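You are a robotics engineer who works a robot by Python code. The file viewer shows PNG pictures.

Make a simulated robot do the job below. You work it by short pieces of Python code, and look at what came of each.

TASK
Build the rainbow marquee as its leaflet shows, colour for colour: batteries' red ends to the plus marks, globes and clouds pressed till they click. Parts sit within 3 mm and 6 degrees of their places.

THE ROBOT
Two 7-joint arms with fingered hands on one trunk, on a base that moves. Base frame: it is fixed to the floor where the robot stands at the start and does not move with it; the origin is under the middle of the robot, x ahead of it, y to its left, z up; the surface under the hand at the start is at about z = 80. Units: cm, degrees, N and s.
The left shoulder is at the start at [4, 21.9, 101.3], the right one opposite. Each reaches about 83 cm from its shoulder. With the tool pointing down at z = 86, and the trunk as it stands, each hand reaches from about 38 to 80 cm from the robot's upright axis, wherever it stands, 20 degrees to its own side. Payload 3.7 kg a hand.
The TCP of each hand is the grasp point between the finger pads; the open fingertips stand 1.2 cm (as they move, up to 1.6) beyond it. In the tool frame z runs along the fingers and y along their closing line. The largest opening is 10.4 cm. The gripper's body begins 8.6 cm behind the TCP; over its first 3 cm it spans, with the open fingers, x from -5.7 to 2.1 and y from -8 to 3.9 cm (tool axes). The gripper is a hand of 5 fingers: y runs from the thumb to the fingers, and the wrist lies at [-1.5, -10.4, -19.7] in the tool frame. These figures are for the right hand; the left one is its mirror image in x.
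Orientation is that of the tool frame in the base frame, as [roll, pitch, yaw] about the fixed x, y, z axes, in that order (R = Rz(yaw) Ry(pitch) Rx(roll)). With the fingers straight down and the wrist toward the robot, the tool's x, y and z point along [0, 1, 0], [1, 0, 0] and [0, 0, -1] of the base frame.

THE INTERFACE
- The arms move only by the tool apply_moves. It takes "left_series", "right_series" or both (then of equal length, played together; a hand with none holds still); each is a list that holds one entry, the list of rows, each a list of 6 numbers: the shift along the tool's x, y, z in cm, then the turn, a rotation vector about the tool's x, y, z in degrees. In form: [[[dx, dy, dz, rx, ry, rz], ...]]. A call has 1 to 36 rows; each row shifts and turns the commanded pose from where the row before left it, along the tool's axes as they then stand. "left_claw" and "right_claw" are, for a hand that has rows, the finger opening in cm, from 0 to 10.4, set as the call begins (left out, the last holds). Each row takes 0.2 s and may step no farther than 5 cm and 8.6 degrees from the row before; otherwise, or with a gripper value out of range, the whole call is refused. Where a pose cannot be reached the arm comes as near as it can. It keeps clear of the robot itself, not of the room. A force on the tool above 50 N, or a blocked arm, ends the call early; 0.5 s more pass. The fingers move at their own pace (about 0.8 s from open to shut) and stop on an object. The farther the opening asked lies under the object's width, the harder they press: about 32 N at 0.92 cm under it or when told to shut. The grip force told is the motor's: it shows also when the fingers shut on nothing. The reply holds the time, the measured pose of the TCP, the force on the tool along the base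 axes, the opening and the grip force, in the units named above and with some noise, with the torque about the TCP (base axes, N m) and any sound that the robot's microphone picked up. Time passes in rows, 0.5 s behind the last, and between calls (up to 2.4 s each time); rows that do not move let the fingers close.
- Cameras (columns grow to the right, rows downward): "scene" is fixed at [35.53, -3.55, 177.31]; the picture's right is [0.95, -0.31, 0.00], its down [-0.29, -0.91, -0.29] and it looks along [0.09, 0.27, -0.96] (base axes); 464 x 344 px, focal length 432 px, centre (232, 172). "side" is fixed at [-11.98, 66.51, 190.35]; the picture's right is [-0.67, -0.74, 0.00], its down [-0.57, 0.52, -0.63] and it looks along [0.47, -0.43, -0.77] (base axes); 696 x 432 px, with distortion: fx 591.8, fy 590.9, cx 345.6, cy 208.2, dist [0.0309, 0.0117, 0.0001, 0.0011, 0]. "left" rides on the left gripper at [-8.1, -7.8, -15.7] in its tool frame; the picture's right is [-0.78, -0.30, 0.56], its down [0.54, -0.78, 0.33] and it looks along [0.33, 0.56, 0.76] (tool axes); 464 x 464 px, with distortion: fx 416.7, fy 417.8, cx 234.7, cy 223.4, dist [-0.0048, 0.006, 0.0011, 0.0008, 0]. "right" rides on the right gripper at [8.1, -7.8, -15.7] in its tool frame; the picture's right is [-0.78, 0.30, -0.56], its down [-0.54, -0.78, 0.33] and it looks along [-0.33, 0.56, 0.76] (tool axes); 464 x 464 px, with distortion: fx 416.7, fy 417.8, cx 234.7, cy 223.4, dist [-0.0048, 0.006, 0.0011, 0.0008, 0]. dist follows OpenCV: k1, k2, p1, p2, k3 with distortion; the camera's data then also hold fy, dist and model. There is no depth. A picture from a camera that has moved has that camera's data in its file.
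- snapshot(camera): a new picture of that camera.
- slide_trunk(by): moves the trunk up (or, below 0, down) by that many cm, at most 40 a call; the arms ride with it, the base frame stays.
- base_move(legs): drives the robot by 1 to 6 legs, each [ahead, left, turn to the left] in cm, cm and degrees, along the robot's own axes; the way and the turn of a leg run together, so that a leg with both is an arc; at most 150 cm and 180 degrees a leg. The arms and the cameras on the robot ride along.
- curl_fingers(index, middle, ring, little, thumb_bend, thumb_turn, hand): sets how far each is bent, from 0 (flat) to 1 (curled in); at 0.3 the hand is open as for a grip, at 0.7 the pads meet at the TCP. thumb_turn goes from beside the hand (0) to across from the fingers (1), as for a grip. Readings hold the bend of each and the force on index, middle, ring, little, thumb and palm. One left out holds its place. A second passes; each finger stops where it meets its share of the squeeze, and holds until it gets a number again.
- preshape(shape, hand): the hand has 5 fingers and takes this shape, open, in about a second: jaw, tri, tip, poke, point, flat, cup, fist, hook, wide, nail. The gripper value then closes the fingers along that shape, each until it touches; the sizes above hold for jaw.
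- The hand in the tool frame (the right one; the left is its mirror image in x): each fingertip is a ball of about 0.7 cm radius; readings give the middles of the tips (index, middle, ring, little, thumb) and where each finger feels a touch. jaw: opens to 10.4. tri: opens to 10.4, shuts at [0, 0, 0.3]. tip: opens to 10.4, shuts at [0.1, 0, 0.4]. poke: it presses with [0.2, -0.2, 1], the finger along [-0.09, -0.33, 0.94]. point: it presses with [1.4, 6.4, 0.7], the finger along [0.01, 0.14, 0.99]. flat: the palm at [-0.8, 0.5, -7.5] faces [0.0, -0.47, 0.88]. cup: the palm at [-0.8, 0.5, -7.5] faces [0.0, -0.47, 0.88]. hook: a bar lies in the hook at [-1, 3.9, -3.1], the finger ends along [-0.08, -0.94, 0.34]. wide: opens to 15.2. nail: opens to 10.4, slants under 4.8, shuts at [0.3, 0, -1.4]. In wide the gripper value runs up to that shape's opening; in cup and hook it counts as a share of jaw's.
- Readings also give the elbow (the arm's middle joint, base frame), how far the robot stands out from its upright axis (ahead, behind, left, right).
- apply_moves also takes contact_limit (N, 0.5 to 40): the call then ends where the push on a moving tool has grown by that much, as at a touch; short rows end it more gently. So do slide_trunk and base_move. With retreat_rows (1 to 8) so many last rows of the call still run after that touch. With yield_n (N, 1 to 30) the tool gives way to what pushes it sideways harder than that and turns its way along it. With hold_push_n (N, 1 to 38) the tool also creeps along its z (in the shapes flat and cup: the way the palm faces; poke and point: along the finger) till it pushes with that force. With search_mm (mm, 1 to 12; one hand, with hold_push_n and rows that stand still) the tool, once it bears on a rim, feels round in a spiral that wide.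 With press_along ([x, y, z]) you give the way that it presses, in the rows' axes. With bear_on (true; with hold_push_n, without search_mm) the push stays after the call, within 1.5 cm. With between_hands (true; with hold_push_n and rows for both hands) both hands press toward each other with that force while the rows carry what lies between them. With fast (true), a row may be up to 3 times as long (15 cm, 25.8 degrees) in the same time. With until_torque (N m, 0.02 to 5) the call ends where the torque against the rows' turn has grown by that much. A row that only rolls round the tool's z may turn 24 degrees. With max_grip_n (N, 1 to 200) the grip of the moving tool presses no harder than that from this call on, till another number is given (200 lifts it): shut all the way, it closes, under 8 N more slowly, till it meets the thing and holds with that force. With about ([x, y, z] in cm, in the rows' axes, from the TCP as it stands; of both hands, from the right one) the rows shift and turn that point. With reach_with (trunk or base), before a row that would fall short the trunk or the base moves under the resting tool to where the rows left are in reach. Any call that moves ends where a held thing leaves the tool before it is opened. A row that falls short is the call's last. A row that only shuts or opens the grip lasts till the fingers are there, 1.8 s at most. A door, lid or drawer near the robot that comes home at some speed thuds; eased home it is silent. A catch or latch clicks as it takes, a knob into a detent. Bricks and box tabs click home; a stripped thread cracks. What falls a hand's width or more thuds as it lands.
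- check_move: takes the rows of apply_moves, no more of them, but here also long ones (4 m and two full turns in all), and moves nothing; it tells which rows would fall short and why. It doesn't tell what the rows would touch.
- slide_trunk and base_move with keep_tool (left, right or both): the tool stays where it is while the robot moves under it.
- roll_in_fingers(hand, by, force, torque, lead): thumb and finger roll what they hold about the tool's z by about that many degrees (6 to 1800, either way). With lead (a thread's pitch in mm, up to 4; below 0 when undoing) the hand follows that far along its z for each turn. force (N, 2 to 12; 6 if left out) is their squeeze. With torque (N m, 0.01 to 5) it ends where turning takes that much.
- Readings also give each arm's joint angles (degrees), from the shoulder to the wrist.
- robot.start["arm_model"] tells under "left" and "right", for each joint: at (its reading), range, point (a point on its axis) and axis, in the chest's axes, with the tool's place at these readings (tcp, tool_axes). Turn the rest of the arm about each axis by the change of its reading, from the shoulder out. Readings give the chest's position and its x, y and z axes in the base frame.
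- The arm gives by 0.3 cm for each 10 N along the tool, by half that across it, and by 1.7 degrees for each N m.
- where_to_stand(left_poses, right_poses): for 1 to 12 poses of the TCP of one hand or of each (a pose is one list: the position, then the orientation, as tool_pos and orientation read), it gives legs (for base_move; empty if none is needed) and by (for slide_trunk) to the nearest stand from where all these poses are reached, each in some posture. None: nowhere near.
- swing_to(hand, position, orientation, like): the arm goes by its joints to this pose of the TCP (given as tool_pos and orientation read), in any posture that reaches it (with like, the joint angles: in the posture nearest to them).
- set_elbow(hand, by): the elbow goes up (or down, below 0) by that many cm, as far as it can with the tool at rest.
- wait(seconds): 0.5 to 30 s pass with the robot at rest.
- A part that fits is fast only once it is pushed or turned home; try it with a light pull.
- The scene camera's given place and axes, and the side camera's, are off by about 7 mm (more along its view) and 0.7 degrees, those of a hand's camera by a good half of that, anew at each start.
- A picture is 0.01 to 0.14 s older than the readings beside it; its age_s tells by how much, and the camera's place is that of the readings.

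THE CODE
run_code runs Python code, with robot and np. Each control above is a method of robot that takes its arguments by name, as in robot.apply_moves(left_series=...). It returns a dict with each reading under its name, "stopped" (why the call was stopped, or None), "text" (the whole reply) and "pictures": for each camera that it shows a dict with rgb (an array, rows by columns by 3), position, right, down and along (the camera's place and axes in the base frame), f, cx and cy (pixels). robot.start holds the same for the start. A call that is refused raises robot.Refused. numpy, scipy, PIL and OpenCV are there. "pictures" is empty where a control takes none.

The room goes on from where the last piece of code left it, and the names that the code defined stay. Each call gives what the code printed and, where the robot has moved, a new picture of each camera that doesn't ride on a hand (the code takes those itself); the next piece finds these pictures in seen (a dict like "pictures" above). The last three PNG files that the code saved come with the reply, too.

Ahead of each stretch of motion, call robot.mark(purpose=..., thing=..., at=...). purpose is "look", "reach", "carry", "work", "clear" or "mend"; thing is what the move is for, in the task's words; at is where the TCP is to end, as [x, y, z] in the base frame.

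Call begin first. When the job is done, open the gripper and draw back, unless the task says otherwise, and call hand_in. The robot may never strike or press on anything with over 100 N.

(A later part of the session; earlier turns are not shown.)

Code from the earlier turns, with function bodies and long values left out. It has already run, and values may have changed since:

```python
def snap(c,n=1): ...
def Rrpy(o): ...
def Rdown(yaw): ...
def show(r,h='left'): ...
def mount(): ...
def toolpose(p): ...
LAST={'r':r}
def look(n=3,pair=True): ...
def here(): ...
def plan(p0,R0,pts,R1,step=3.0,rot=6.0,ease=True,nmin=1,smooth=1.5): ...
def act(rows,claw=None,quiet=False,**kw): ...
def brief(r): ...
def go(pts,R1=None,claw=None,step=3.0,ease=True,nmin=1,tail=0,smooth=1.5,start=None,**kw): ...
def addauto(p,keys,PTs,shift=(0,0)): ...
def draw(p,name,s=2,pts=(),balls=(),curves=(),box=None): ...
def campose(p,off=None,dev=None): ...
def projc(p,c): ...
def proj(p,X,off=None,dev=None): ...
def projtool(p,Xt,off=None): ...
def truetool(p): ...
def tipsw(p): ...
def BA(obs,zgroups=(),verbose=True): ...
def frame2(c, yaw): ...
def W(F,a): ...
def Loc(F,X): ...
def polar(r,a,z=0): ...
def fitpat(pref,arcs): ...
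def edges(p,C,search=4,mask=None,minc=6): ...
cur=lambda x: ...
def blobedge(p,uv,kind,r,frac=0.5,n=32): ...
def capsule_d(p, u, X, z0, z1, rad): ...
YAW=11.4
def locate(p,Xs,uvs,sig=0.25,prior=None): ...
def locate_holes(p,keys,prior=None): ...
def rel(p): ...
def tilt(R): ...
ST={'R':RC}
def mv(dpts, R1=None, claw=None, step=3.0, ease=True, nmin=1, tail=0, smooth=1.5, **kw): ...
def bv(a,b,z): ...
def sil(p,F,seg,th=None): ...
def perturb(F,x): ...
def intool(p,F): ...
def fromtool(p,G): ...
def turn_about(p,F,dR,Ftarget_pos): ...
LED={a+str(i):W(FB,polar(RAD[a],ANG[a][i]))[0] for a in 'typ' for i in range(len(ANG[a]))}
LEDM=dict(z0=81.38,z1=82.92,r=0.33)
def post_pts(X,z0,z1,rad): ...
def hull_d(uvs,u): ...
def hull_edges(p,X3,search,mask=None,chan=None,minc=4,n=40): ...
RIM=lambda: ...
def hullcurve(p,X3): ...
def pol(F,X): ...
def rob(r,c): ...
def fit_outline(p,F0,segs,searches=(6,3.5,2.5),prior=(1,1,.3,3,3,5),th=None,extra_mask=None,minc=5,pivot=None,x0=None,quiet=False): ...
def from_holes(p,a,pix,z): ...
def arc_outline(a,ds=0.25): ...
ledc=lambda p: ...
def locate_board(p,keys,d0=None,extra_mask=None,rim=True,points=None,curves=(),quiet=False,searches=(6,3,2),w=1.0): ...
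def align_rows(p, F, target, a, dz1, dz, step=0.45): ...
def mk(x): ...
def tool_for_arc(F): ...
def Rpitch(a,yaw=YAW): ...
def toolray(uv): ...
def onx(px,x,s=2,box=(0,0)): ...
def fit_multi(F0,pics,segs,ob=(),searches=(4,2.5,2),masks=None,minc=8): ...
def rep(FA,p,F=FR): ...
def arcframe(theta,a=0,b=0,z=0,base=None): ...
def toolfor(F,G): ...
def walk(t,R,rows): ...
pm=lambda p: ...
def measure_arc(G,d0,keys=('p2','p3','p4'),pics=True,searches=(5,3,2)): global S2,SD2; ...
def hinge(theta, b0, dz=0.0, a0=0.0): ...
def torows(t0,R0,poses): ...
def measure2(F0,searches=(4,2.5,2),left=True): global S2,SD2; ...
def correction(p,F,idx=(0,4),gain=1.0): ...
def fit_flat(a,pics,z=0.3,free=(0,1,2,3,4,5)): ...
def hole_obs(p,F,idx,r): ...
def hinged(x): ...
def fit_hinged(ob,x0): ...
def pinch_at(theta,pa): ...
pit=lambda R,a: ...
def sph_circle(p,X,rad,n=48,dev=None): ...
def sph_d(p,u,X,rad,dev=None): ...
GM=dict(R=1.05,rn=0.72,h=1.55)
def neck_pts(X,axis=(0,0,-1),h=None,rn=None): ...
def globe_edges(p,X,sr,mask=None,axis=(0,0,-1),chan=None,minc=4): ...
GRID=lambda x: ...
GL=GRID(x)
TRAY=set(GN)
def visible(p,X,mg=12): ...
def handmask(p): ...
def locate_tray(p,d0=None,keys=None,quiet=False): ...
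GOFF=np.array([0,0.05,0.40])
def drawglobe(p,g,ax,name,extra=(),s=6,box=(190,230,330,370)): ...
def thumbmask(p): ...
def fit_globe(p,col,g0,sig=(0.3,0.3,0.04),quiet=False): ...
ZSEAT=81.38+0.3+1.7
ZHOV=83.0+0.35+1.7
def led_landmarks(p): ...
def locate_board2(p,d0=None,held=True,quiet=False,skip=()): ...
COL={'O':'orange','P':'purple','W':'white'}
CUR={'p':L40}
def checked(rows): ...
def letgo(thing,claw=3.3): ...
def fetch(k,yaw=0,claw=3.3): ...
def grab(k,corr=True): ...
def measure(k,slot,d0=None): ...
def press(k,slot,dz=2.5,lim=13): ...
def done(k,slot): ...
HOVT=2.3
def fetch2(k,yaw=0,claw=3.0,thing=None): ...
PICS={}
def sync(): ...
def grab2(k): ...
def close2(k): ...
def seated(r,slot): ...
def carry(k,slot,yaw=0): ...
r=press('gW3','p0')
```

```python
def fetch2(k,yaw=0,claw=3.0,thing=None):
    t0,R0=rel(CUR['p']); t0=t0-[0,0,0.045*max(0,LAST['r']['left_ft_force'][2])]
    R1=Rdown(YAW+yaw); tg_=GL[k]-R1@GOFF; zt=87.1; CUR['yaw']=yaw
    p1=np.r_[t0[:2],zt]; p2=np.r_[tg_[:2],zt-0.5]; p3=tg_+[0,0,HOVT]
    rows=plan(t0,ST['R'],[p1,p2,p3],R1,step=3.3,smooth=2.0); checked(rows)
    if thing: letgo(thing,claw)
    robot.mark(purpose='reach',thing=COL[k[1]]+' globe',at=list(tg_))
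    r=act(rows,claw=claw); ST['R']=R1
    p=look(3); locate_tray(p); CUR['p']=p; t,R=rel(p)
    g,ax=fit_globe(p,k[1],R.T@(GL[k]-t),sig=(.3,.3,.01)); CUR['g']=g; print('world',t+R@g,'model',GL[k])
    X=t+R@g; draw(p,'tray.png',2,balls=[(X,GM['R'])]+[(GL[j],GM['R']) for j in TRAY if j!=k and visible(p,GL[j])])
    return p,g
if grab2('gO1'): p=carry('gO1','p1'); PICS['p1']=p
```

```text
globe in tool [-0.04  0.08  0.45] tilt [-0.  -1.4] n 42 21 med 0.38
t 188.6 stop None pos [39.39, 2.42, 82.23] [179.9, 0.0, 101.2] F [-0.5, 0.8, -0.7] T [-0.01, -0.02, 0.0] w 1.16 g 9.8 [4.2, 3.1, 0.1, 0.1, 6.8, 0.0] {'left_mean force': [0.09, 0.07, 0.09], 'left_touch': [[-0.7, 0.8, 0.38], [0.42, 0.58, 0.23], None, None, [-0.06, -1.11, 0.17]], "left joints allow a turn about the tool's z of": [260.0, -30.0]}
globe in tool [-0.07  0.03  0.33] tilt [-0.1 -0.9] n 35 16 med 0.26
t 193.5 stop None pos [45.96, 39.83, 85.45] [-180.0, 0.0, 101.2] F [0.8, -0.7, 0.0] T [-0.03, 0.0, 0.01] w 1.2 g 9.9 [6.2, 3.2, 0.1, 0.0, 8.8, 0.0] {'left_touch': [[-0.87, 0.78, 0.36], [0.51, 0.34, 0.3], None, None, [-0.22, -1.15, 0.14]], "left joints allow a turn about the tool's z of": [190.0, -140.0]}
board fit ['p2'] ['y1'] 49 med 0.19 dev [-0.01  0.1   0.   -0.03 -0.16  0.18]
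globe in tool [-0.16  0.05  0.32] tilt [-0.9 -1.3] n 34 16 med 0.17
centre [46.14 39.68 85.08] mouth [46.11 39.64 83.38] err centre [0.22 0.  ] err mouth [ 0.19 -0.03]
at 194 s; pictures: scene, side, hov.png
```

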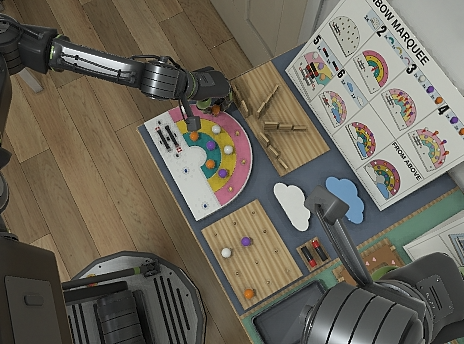

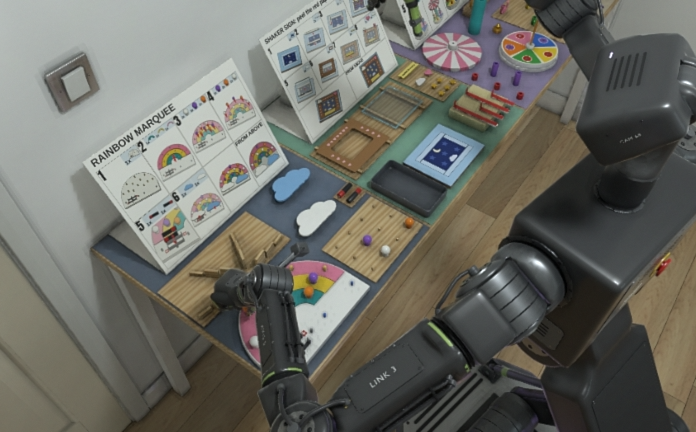

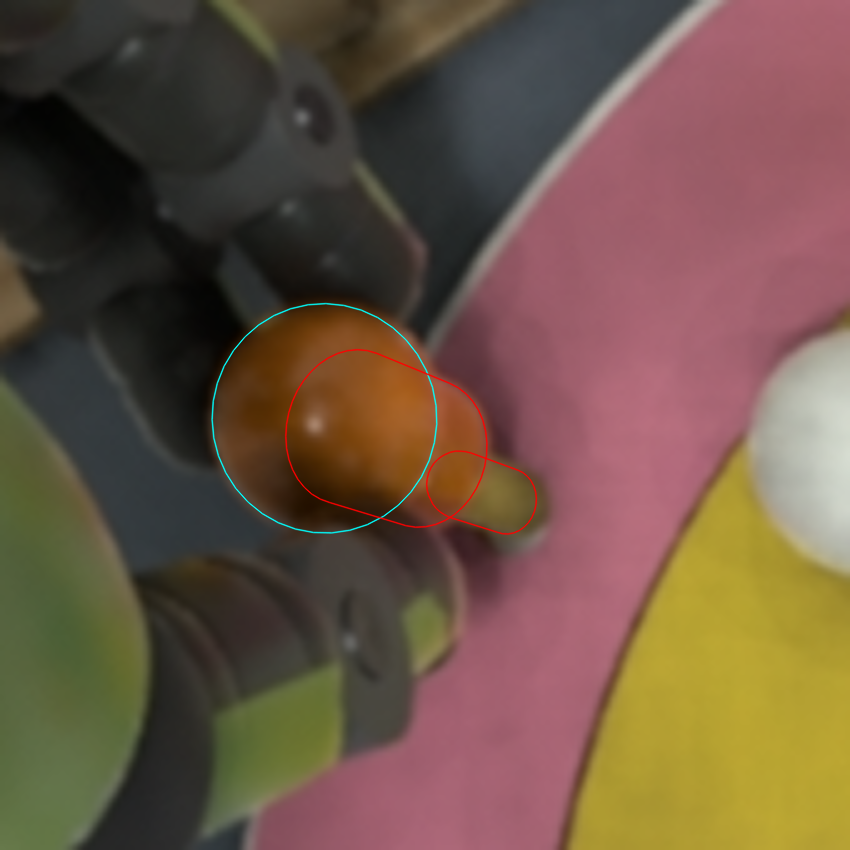

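```python
r=press('gO1','p1')
if seated(r,'p1'):
    done('gO1','p1'); p,g=fetch2('gP2',thing='orange globe')
```

```text
t 195.4 stop None pos [46.03, 39.88, 83.09] [179.8, 0.1, 101.2] F [-1.1, 0.4, 6.5] T [-0.04, -0.02, 0.01] w 1.02 g 13.6 [9.0, 2.7, 0.0, 0.1, 11.9, 0.0] {'left_touch': [[-0.8, 0.73, 0.42], [0.43, 0.42, -0.04], None, None, [-0.12, -1.01, 0.14]], "left joints allow a turn about the tool's z of": [190.0, -140.0], 'heard': 'snap'}
heard snap
board fit ['p2'] ['y1'] 44 med 0.18 dev [-0.07  0.11 -0.02 -0.09 -0.31  0.27]
globe in tool [0.03 0.25 0.22] tilt [-3.7 -2.3] n 36 17 med 0.26
centre [46.16 40.02 82.84] err [0.24 0.35]
at 195 s; pictures: scene, side, seat.png
```

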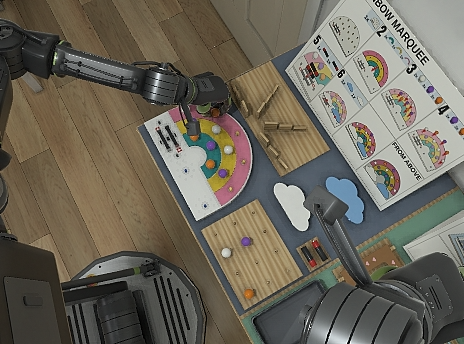

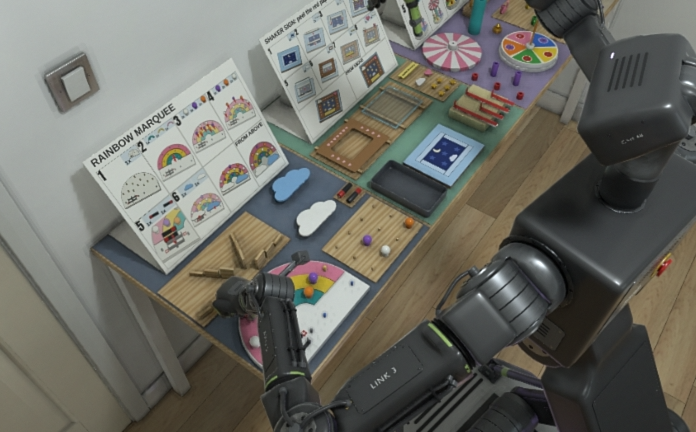

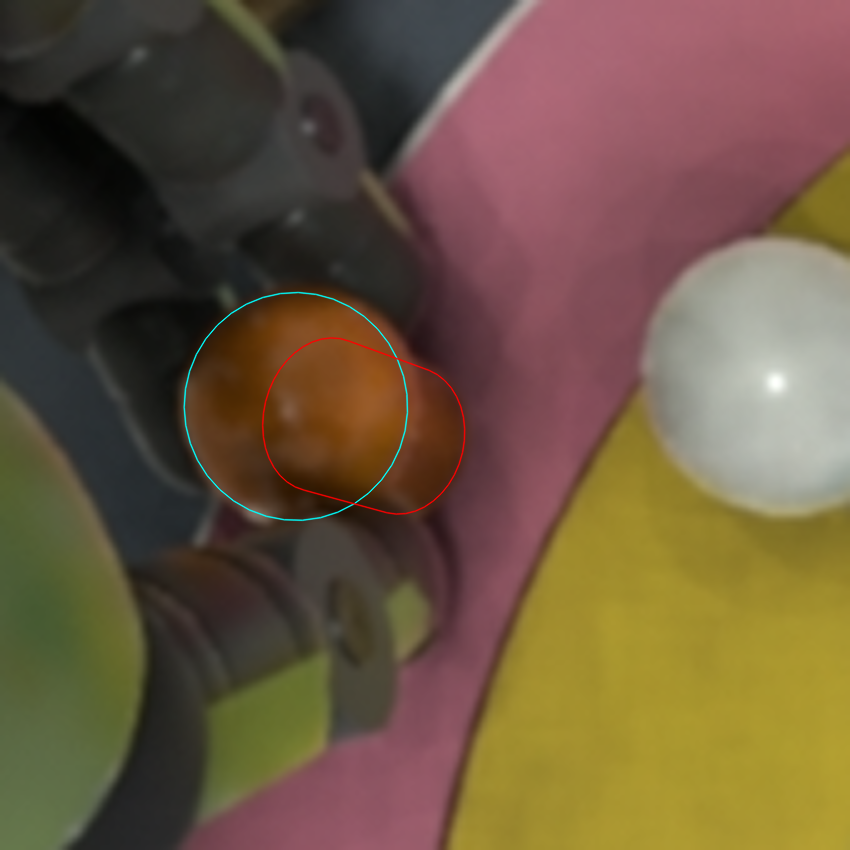

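```python
def seated(r,slot):
    X=CUR['Xs']; c=campose(CUR['p'])[1]; u=(X-c)/np.linalg.norm(X-c); e=X-np.r_[LED[slot][:2],ZSEAT]; e=e-u*(u@e)
    print('off across the view',np.linalg.norm(e).round(2))
    return bool(r.get('heard') and 'snap' in str(r.get('heard')) and np.linalg.norm(e)<0.17)
if seated(r,'p1'):
    done('gO1','p1'); p,g=fetch2('gP2',thing='orange globe')
```

```text
off across the view 0.03
t 201.6 stop None pos [43.04, 7.94, 84.48] [-180.0, 0.0, 101.3] F [-0.1, 0.3, 0.8] T [-0.01, 0.01, 0.05] w 2.85 g 0.0 [0.1, 0.0, 0.0, 0.1, 0.1, 0.1] {"left joints allow a turn about the tool's z of": [250.0, -20.0]}
tray fit ['gW0', 'gP2'] 0.37 [-0.08  0.07 -0.03  0.03 -0.05  0.08]
globe in tool [0.21 0.31 2.7 ] tilt [-0.4 -1.5] n 41 21 med 0.22
world [43.23  8.27 81.87] model [43.19  8.27 81.87]
at 202 s; pictures: scene, side, tray.png
```

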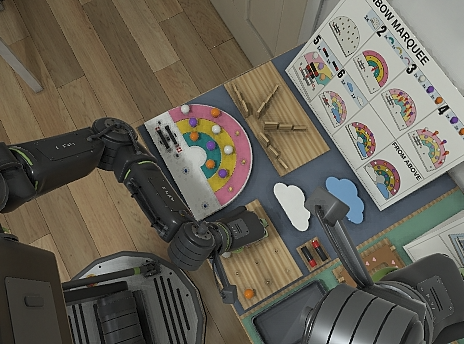

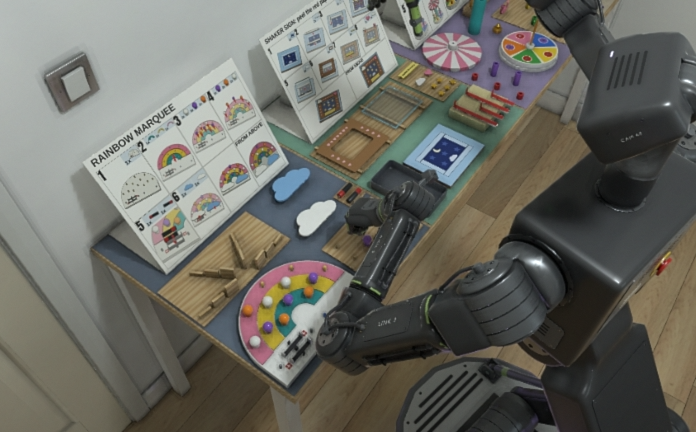

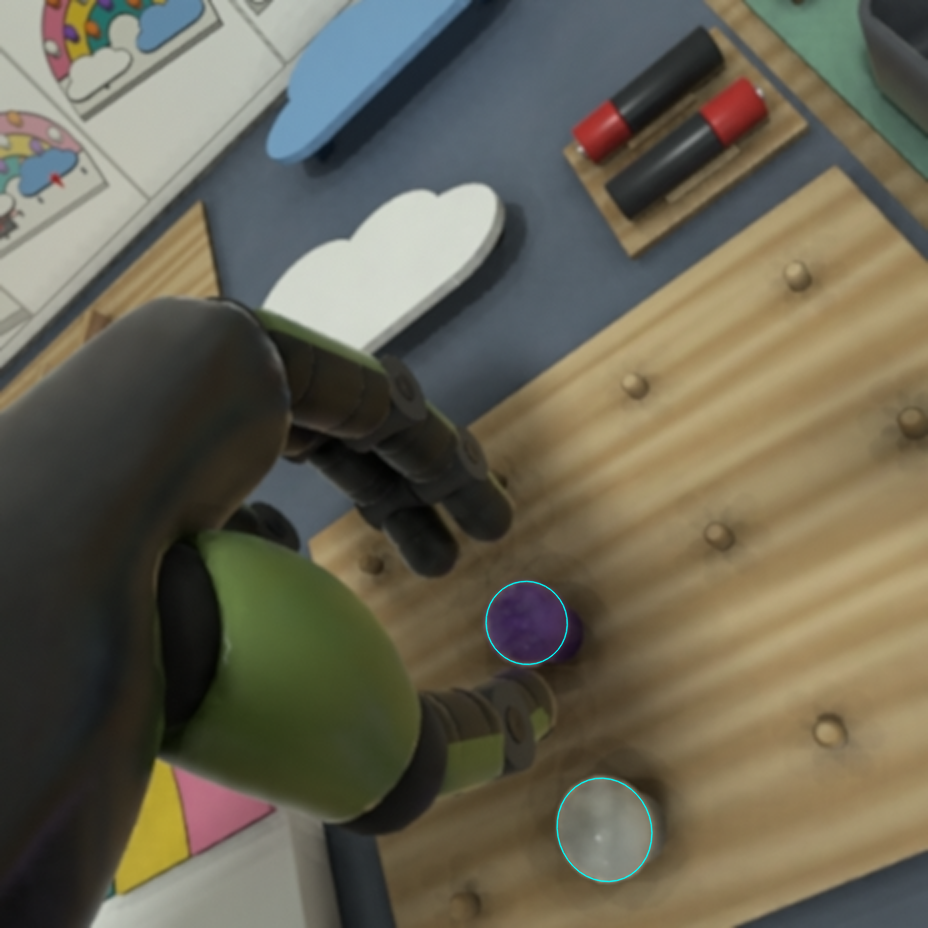

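```python
if grab2('gP2'): p=carry('gP2','p2'); PICS['p2']=p
```

```text
globe in tool [-0.05  0.09  0.41] tilt [-0.5 -1.2] n 40 21 med 0.27
t 204.3 stop None pos [43.29, 8.18, 82.27] [179.9, 0.1, 101.3] F [0.7, -0.4, -0.1] T [0.01, 0.01, 0.04] w 1.0 g 11.5 [7.4, 3.1, 0.0, 0.0, 11.1, 0.0] {'left_mean force': [-0.28, 0.15, 0.02], 'left_touch': [[-0.77, 0.95, 0.41], [0.61, 0.64, 0.32], None, None, [-0.16, -0.91, 0.25]], "left joints allow a turn about the tool's z of": [250.0, -40.0]}
globe in tool [-0.11  0.25  0.33] tilt [ 1.2 -3.5] n 37 16 med 0.33
t 207.6 stop None pos [49.56, 33.43, 85.31] [179.9, 0.1, 101.3] F [-0.1, -0.1, 0.2] T [0.01, -0.02, 0.03] w 0.98 g 13.1 [9.4, 4.5, 0.1, 0.1, 12.6, 0.0] {'left_touch': [[-0.8, 1.0, 0.38], [0.5, 0.64, 0.25], None, None, [-0.09, -0.94, 0.35]], "left joints allow a turn about the tool's z of": [200.0, -130.0]}
board fit ['p3'] ['y1', 'y2'] 35 med 0.19 dev [-0.04  0.07 -0.   -0.07 -0.19  0.3 ]
globe in tool [-0.18  0.23  0.32] tilt [ 0.5 -2.8] n 34 15 med 0.37
centre [49.7  33.39 84.99] mouth [49.61 33.38 83.29] err centre [0.2  0.07] err mouth [0.12 0.06]
at 208 s; pictures: scene, side, hov.png
```

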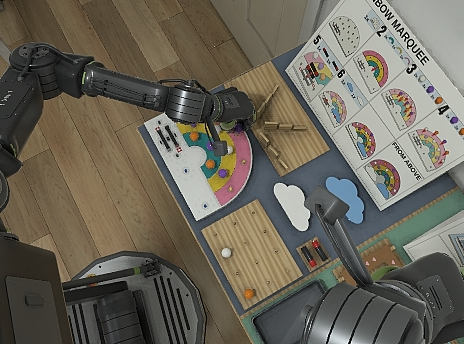

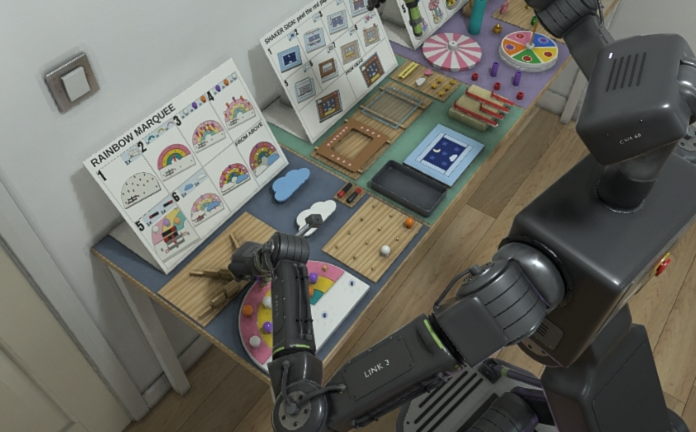

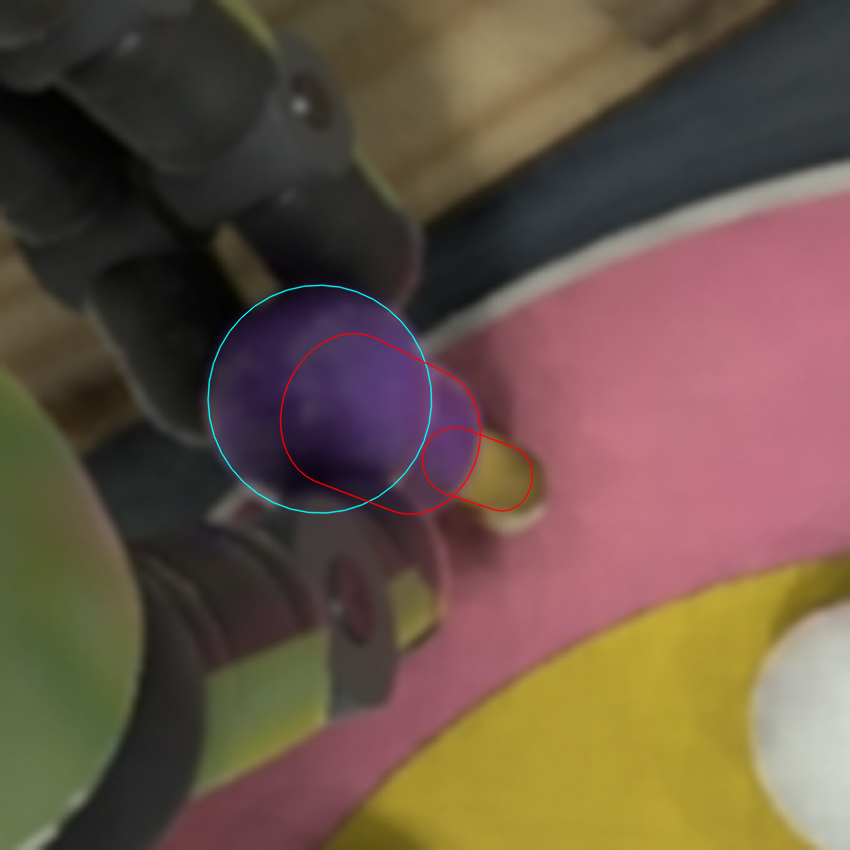

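```python
r=press('gP2','p2',dz=2.4)
if seated(r,'p2'):
    done('gP2','p2'); p,g=fetch2('gO2',yaw=-6,thing='purple globe')
```

```text
t 209.1 stop None pos [49.42, 33.46, 83.53] [179.5, 0.4, 101.2] F [1.6, 1.0, 8.1] T [-0.03, -0.04, 0.02] w 0.96 g 13.6 [10.8, 4.9, 0.0, 0.0, 13.9, 0.1] {'left_touch': [[-0.86, 0.92, 0.27], [0.48, 0.64, 0.36], None, None, [-0.05, -0.9, 0.37]], "left joints allow a turn about the tool's z of": [190.0, -70.0], 'heard': 'snap'}
heard snap
board fit ['p3'] ['y1', 'y2'] 36 med 0.2 dev [-0.11  0.05 -0.06 -0.02 -0.25  0.3 ]
globe in tool [-0.14  0.25  0.31] tilt [ 1. -1.] n 36 17 med 0.24
centre [49.56 33.36 83.24] err [0.06 0.04]
off across the view 0.04
t 215.7 stop None pos [40.13, -2.79, 84.54] [-180.0, -0.1, 95.2] F [0.1, 0.1, -0.2] T [0.01, 0.01, 0.01] w 2.77 g 0.0 [0.0, 0.0, 0.0, 0.0, 0.0, 0.0] {"left joints allow a turn about the tool's z of": [250.0, -20.0]}
tray fit ['gO2'] 0.23 [-0.14 -0.01 -0.06 -0.    0.03  0.  ]
globe in tool [0.06 0.25 2.57] tilt [-0.1 -0.6] n 42 20 med 0.23
world [40.3  -2.49 81.87] model [40.27 -2.52 81.87]
at 216 s; pictures: scene, side, seat.png, tray.png
```

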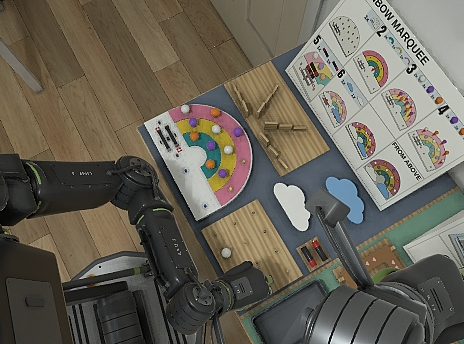

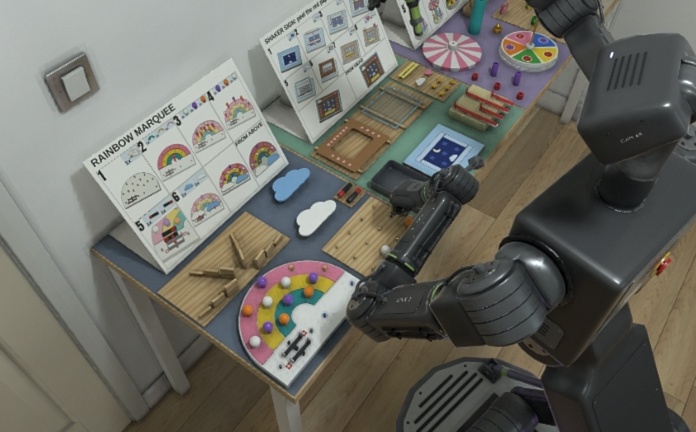

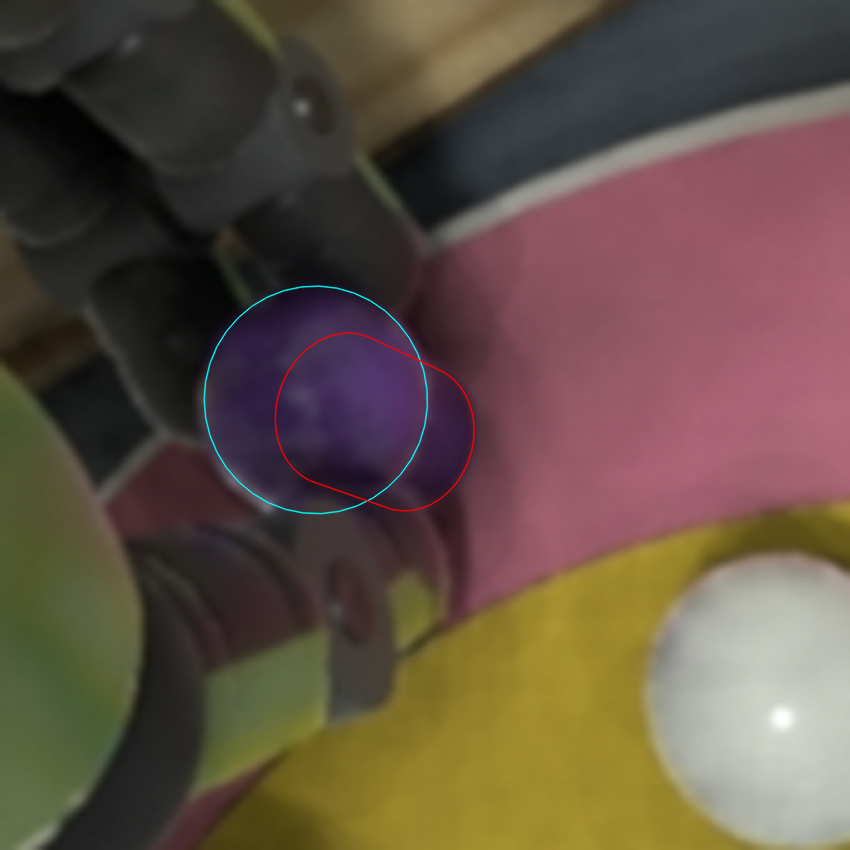

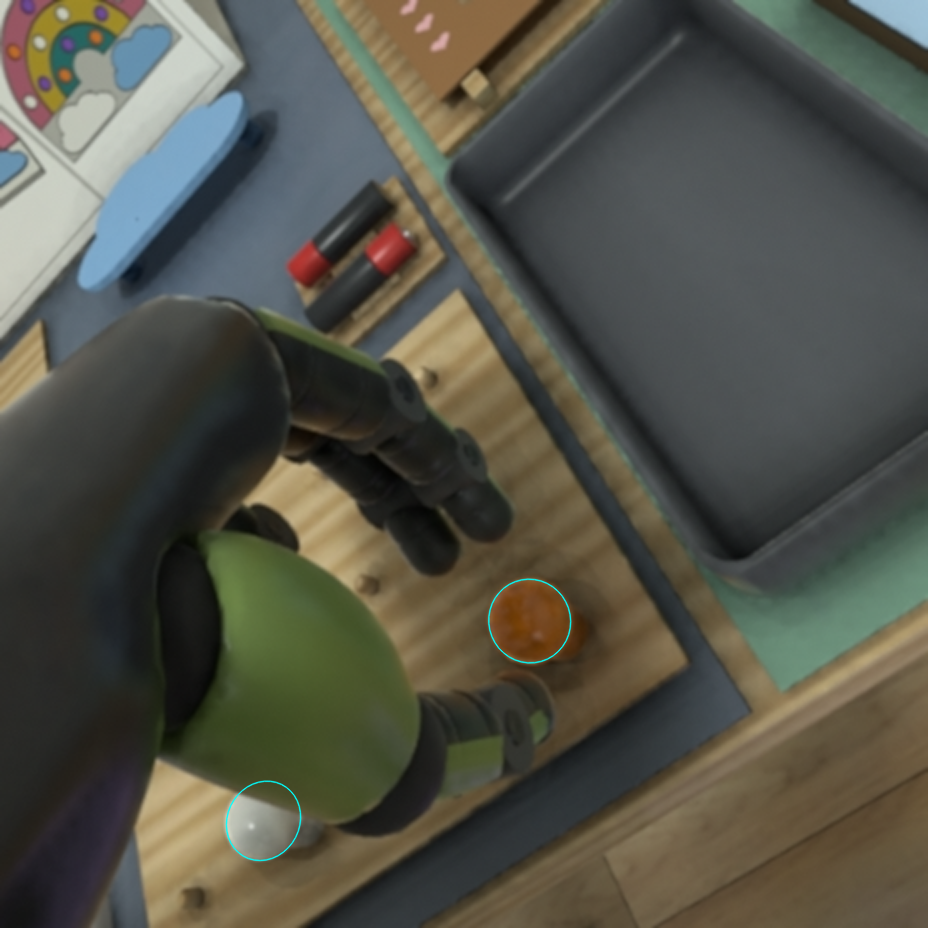

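```python
if grab2('gO2'): p=carry('gO2','p3'); PICS['p3']=p
```

```text
globe in tool [ 0.04 -0.    0.33] tilt [-0.5 -0.9] n 42 21 med 0.33
t 218.1 stop None pos [40.54, -2.67, 82.27] [-179.9, -0.1, 95.2] F [-2.1, 0.6, 0.2] T [0.04, 0.06, 0.0] w 0.9 g 10.5 [5.9, 4.8, 0.0, 0.1, 11.0, 0.0] {'left_mean force': [-0.69, -0.09, 0.1], 'left_touch': [[-0.62, 1.06, 0.37], [0.47, 0.88, 0.24], None, None, [-0.08, -0.91, 0.22]], "left joints allow a turn about the tool's z of": [250.0, -20.0]}
globe in tool [0.04 0.19 0.33] tilt [-0.7 -1.6] n 34 17 med 0.19
t 222.3 stop None pos [48.64, 25.91, 85.4] [-179.8, 0.1, 101.3] F [0.4, -0.6, 0.4] T [0.01, 0.0, 0.02] w 0.88 g 10.6 [7.1, 5.6, 0.0, 0.0, 10.0, 0.1] {'left_touch': [[-0.61, 0.96, 0.42], [0.47, 0.95, 0.43], None, None, [0.02, -0.95, 0.26]], "left joints allow a turn about the tool's z of": [210.0, -50.0]}
board fit ['p4'] ['y3'] 38 med 0.16 dev [-0.03 -0.07 -0.   -0.06  0.03  0.07]
globe in tool [-0.03  0.19  0.32] tilt [ 0.5 -2.7] n 32 16 med 0.26
centre [48.82 26.03 84.95] mouth [48.73 26.03 83.25] err centre [ 0.16 -0.04] err mouth [ 0.07 -0.04]
at 222 s; pictures: scene, side, hov.png
```

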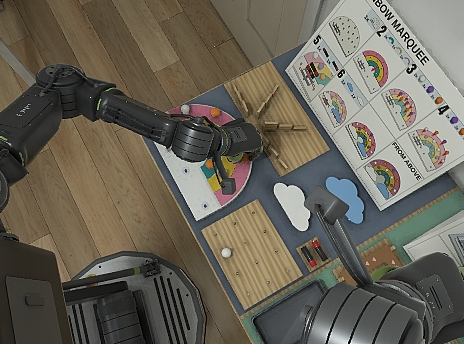

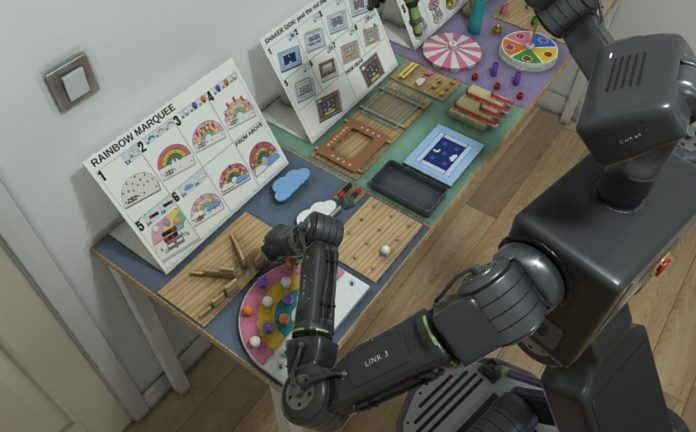

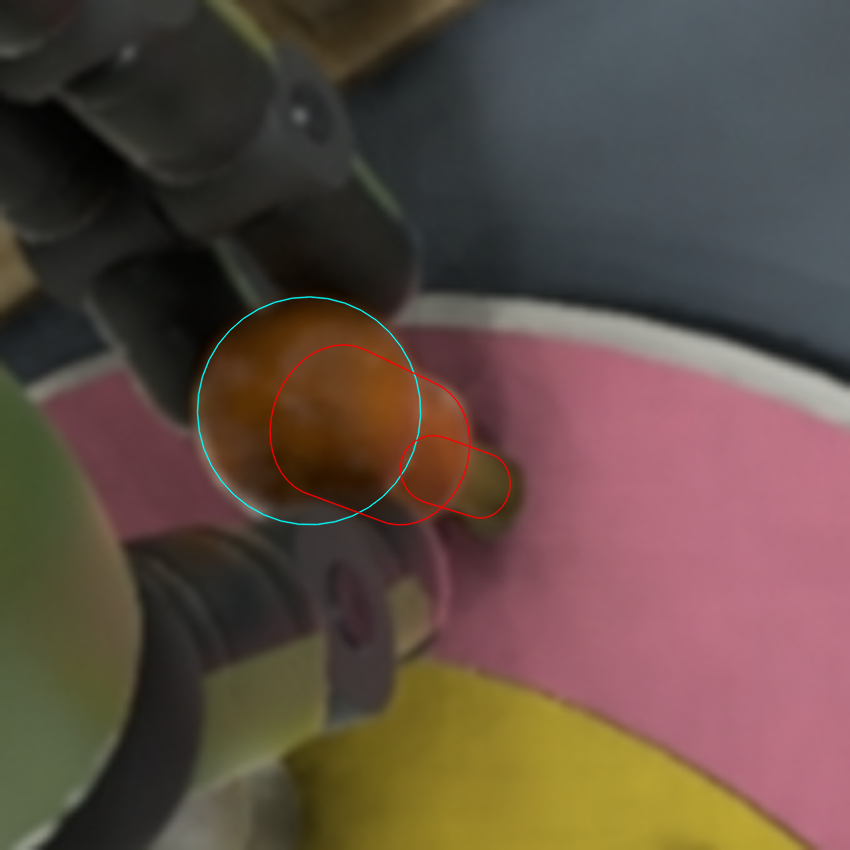

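```python
r=press('gO2','p3',dz=2.4)
if seated(r,'p3'):
    done('gO2','p3'); p,g=fetch2('gW0',yaw=0,thing='orange globe')
```

```text
t 224.2 stop None pos [48.55, 25.96, 83.46] [179.9, 0.2, 101.3] F [-1.7, 0.8, 8.5] T [-0.02, -0.03, 0.04] w 1.02 g 13.7 [8.7, 6.3, 0.1, 0.1, 15.2, 0.2] {'left_touch': [[-0.68, 0.8, 0.32], [0.54, 0.75, 0.22], None, None, [0.07, -0.93, 0.24]], "left joints allow a turn about the tool's z of": [210.0, -120.0], 'heard': 'snap'}
heard snap
board fit ['p4'] ['y3'] 35 med 0.15 dev [ 0.07  0.01 -0.03 -0.04  0.02  0.18]
globe in tool [0.06 0.24 0.29] tilt [-0.2 -0.5] n 35 16 med 0.28
centre [48.76 26.15 83.19] err [0.1  0.08]
off across the view 0.04
t 230.2 stop None pos [38.17, 7.47, 84.72] [180.0, 0.2, 101.3] F [0.5, -0.7, 0.2] T [-0.02, 0.02, 0.02] w 2.83 g 0.0 [0.0, 0.0, 0.0, 0.1, 0.0, 0.0] {"left joints allow a turn about the tool's z of": [270.0, -10.0]}
tray fit ['gW0'] 0.38 [-0.16  0.07 -0.06  0.01  0.03 -0.  ]
globe in tool [-0.23  0.22  2.77] tilt [-0. -2.] n 42 14 med 0.29
world [38.32  7.28 81.87] model [38.29  7.28 81.87]
at 230 s; pictures: scene, side, seat.png, tray.png
```

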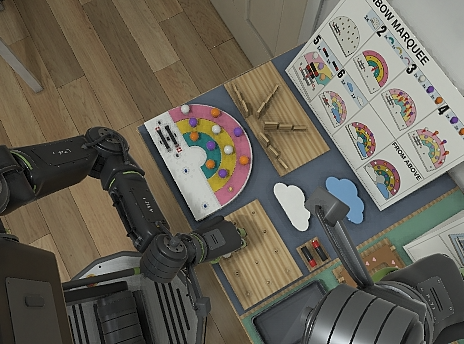

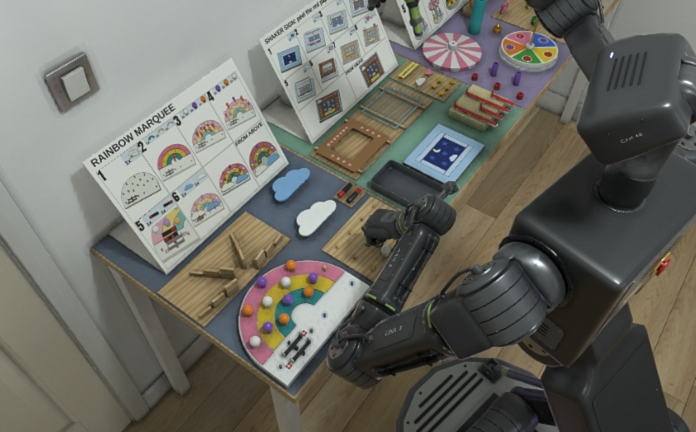

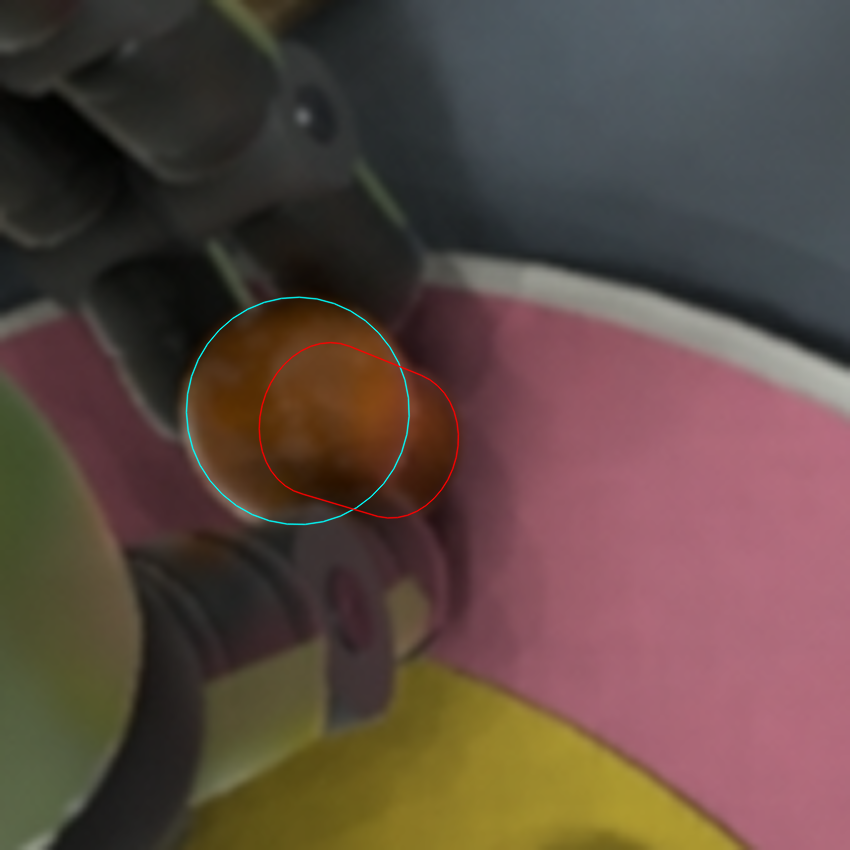

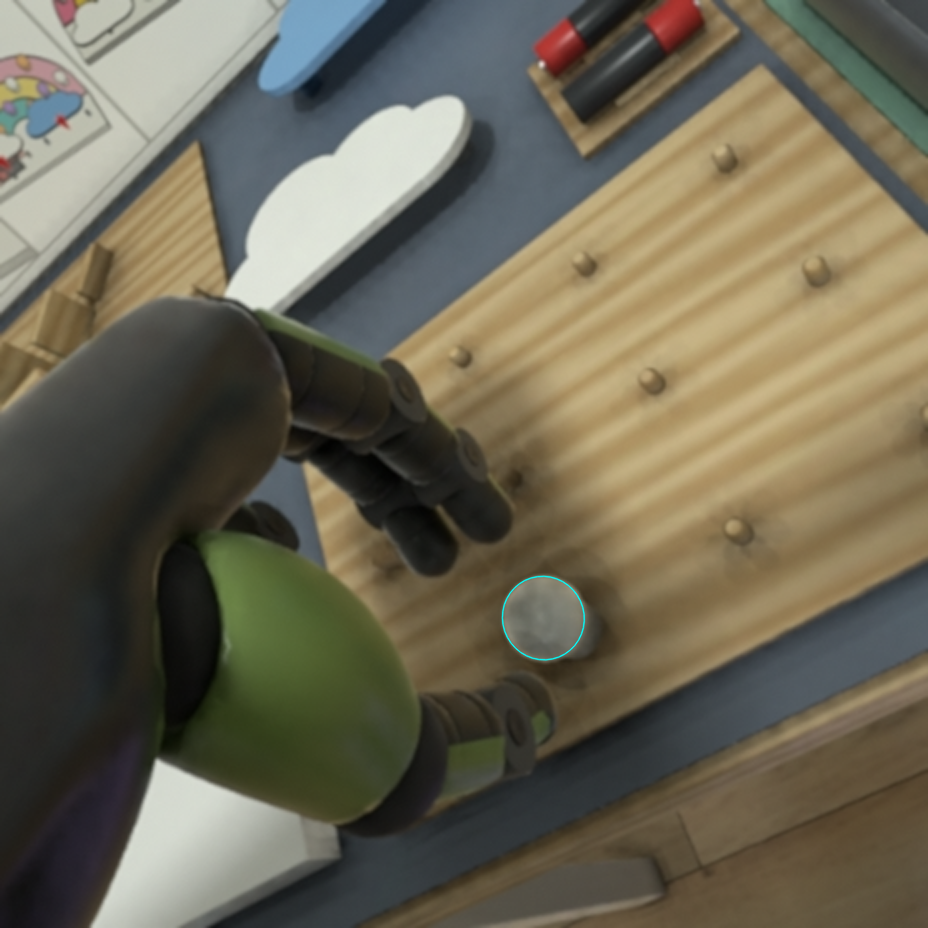

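```python
PICS['sideA']=snap('side',8); PICS['sceneA']=snap('scene',8)
if grab2('gW0'): p=carry('gW0','p4'); PICS['p4']=p
```

```text
globe in tool [0.05 0.06 0.15] tilt [-1.5 -1.7] n 42 22 med 0.39
off [ 0.05  0.01 -0.25] None
at 231 s; pictures: scene, side, cur.png
```

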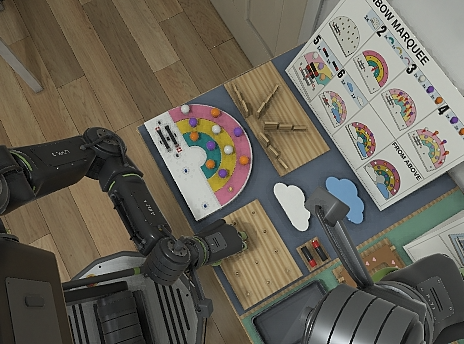

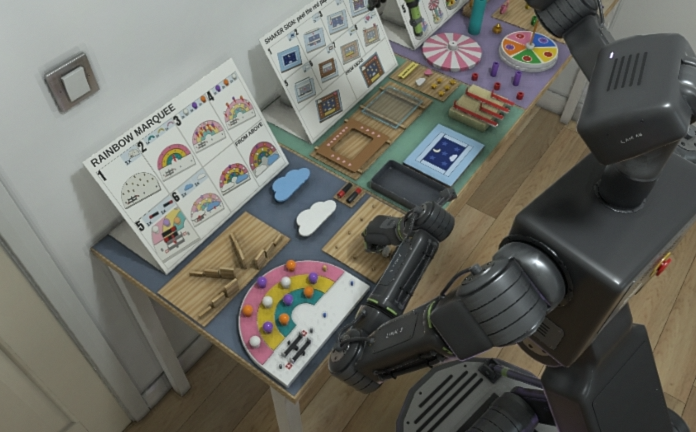

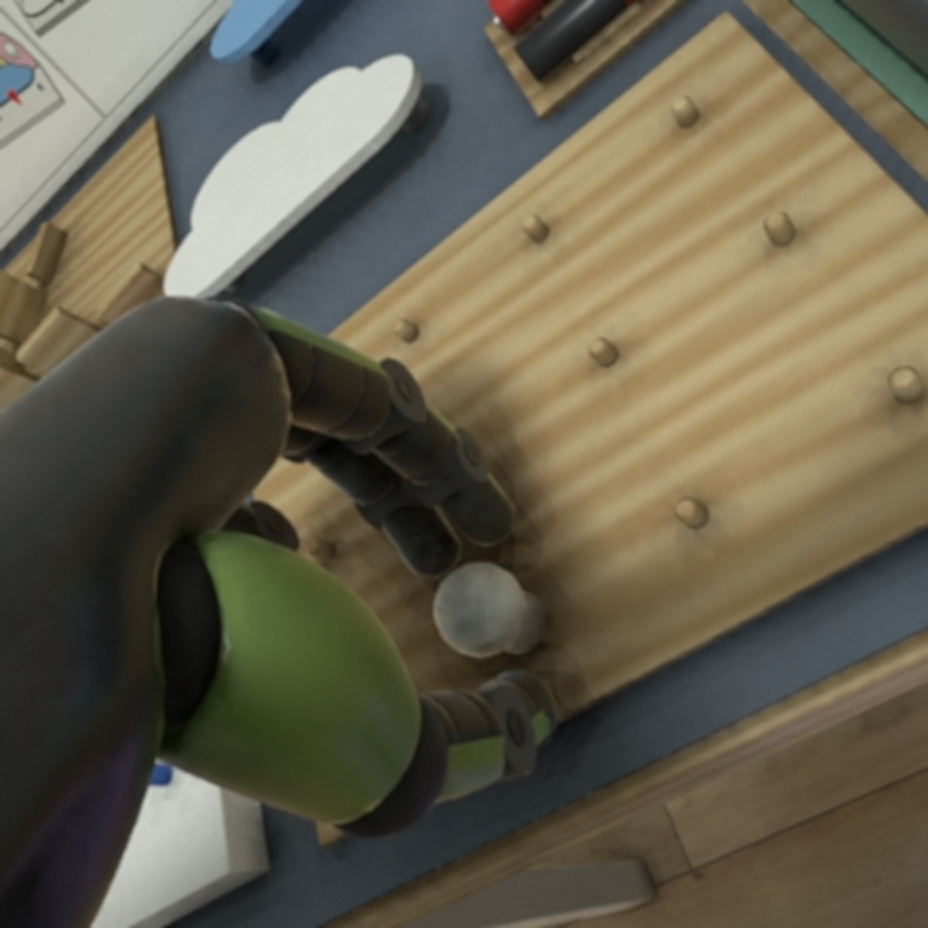

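```python
PICS['lW0']=CUR['p']
mv([0,0,0.25],ease=False,quiet=True)
if close2('gW0'): p=carry('gW0','p4'); PICS['p4']=p
```

```text
t 233.2 stop None pos [38.42, 7.2, 82.42] [180.0, 0.2, 101.3] F [-0.7, -0.9, 0.9] T [0.0, 0.01, -0.02] w 1.08 g 9.5 [6.5, 4.8, 0.0, 0.1, 10.1, 0.1] {'left_mean force': [-0.07, -0.4, -0.13], 'left_touch': [[-0.64, 0.97, 0.4], [0.54, 1.0, 0.27], None, None, [-0.07, -0.96, 0.36]], "left joints allow a turn about the tool's z of": [270.0, -40.0]}
globe in tool [-0.01  0.17  0.33] tilt [-0.4 -1.6] n 32 15 med 0.17
t 236.2 stop None pos [43.89, 20.54, 85.35] [180.0, 0.2, 101.3] F [-0.4, -0.6, -0.6] T [-0.01, -0.02, 0.03] w 1.08 g 9.7 [6.7, 5.2, 0.1, 0.1, 9.9, 0.0] {'left_touch': [[-0.59, 1.01, 0.39], [0.5, 0.98, 0.37], None, None, [-0.06, -0.87, 0.27]], "left joints allow a turn about the tool's z of": [240.0, -30.0]}
board fit [] [] 24 med 0.06 dev [ 0.12 -0.21 -0.04 -0.06 -0.04  0.  ]
globe in tool [-0.02  0.17  0.32] tilt [-0.7 -2. ] n 33 15 med 0.13
centre [44.21 20.3  85.03] mouth [44.16 20.25 83.33] err centre [ 0.49 -0.41] err mouth [ 0.44 -0.45]
at 236 s; pictures: scene, side, hov.png
```

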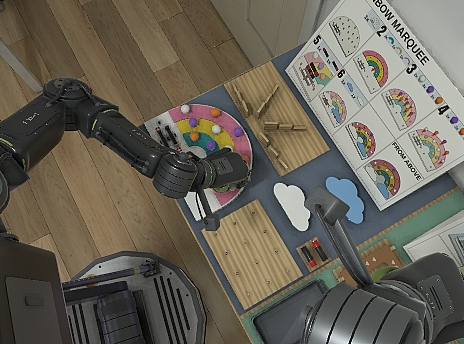

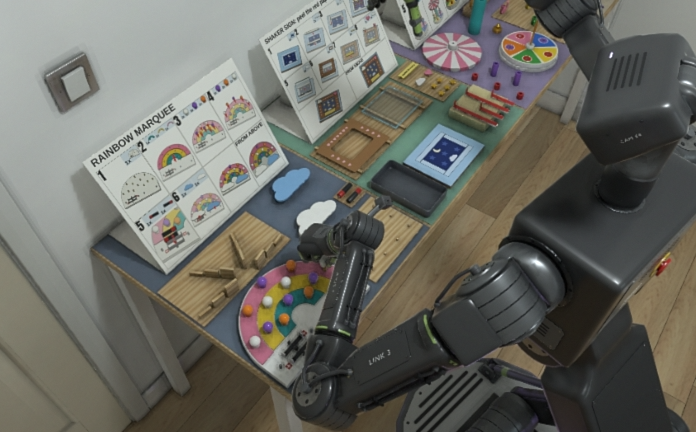

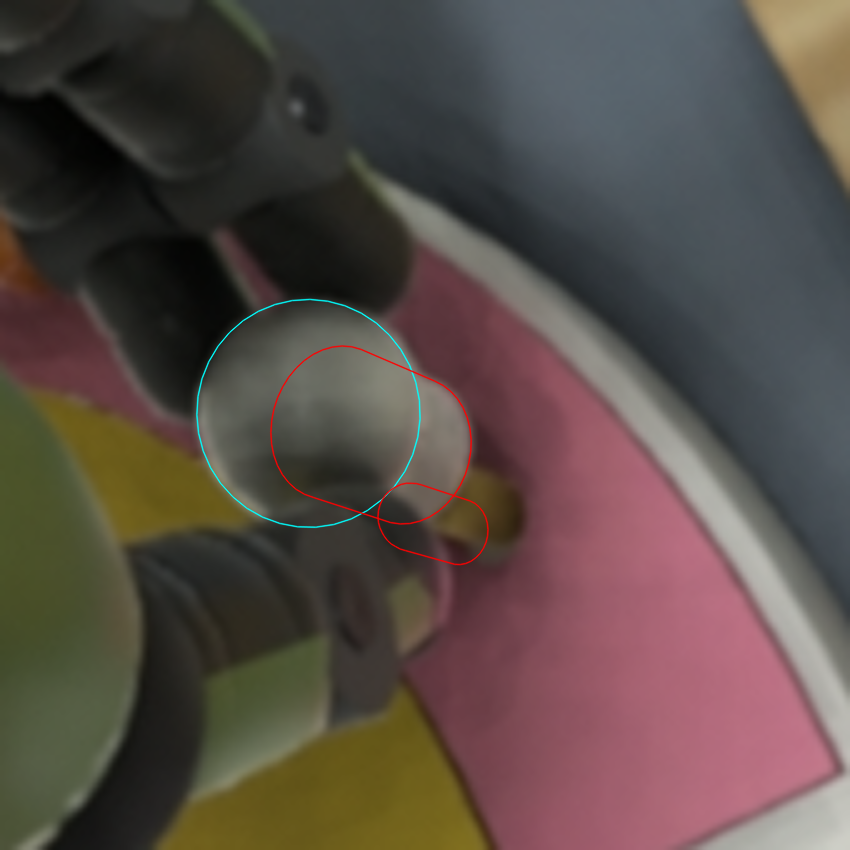

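```python
p=CUR['p']; print(LEDM)
p['dev']=np.array([-0.05,0.04,-0.03,-0.1,-0.05,0.2])
M=post_pts(LED['p4'],LEDM['z0']+0.3,LEDM['z1'],LEDM['r'])
draw(p,'hov.png',4,box=(170,220,400,450),curves=[hullcurve(p,M),RIM()])
t,R=rel(p); print(t+R@CUR['g']-LED['p4'])
```

```text
{'z0': 81.38, 'z1': 83.0, 'r': 0.33}
[ 0.32 -0.15  3.67]
at 236 s; pictures: hov.png
```

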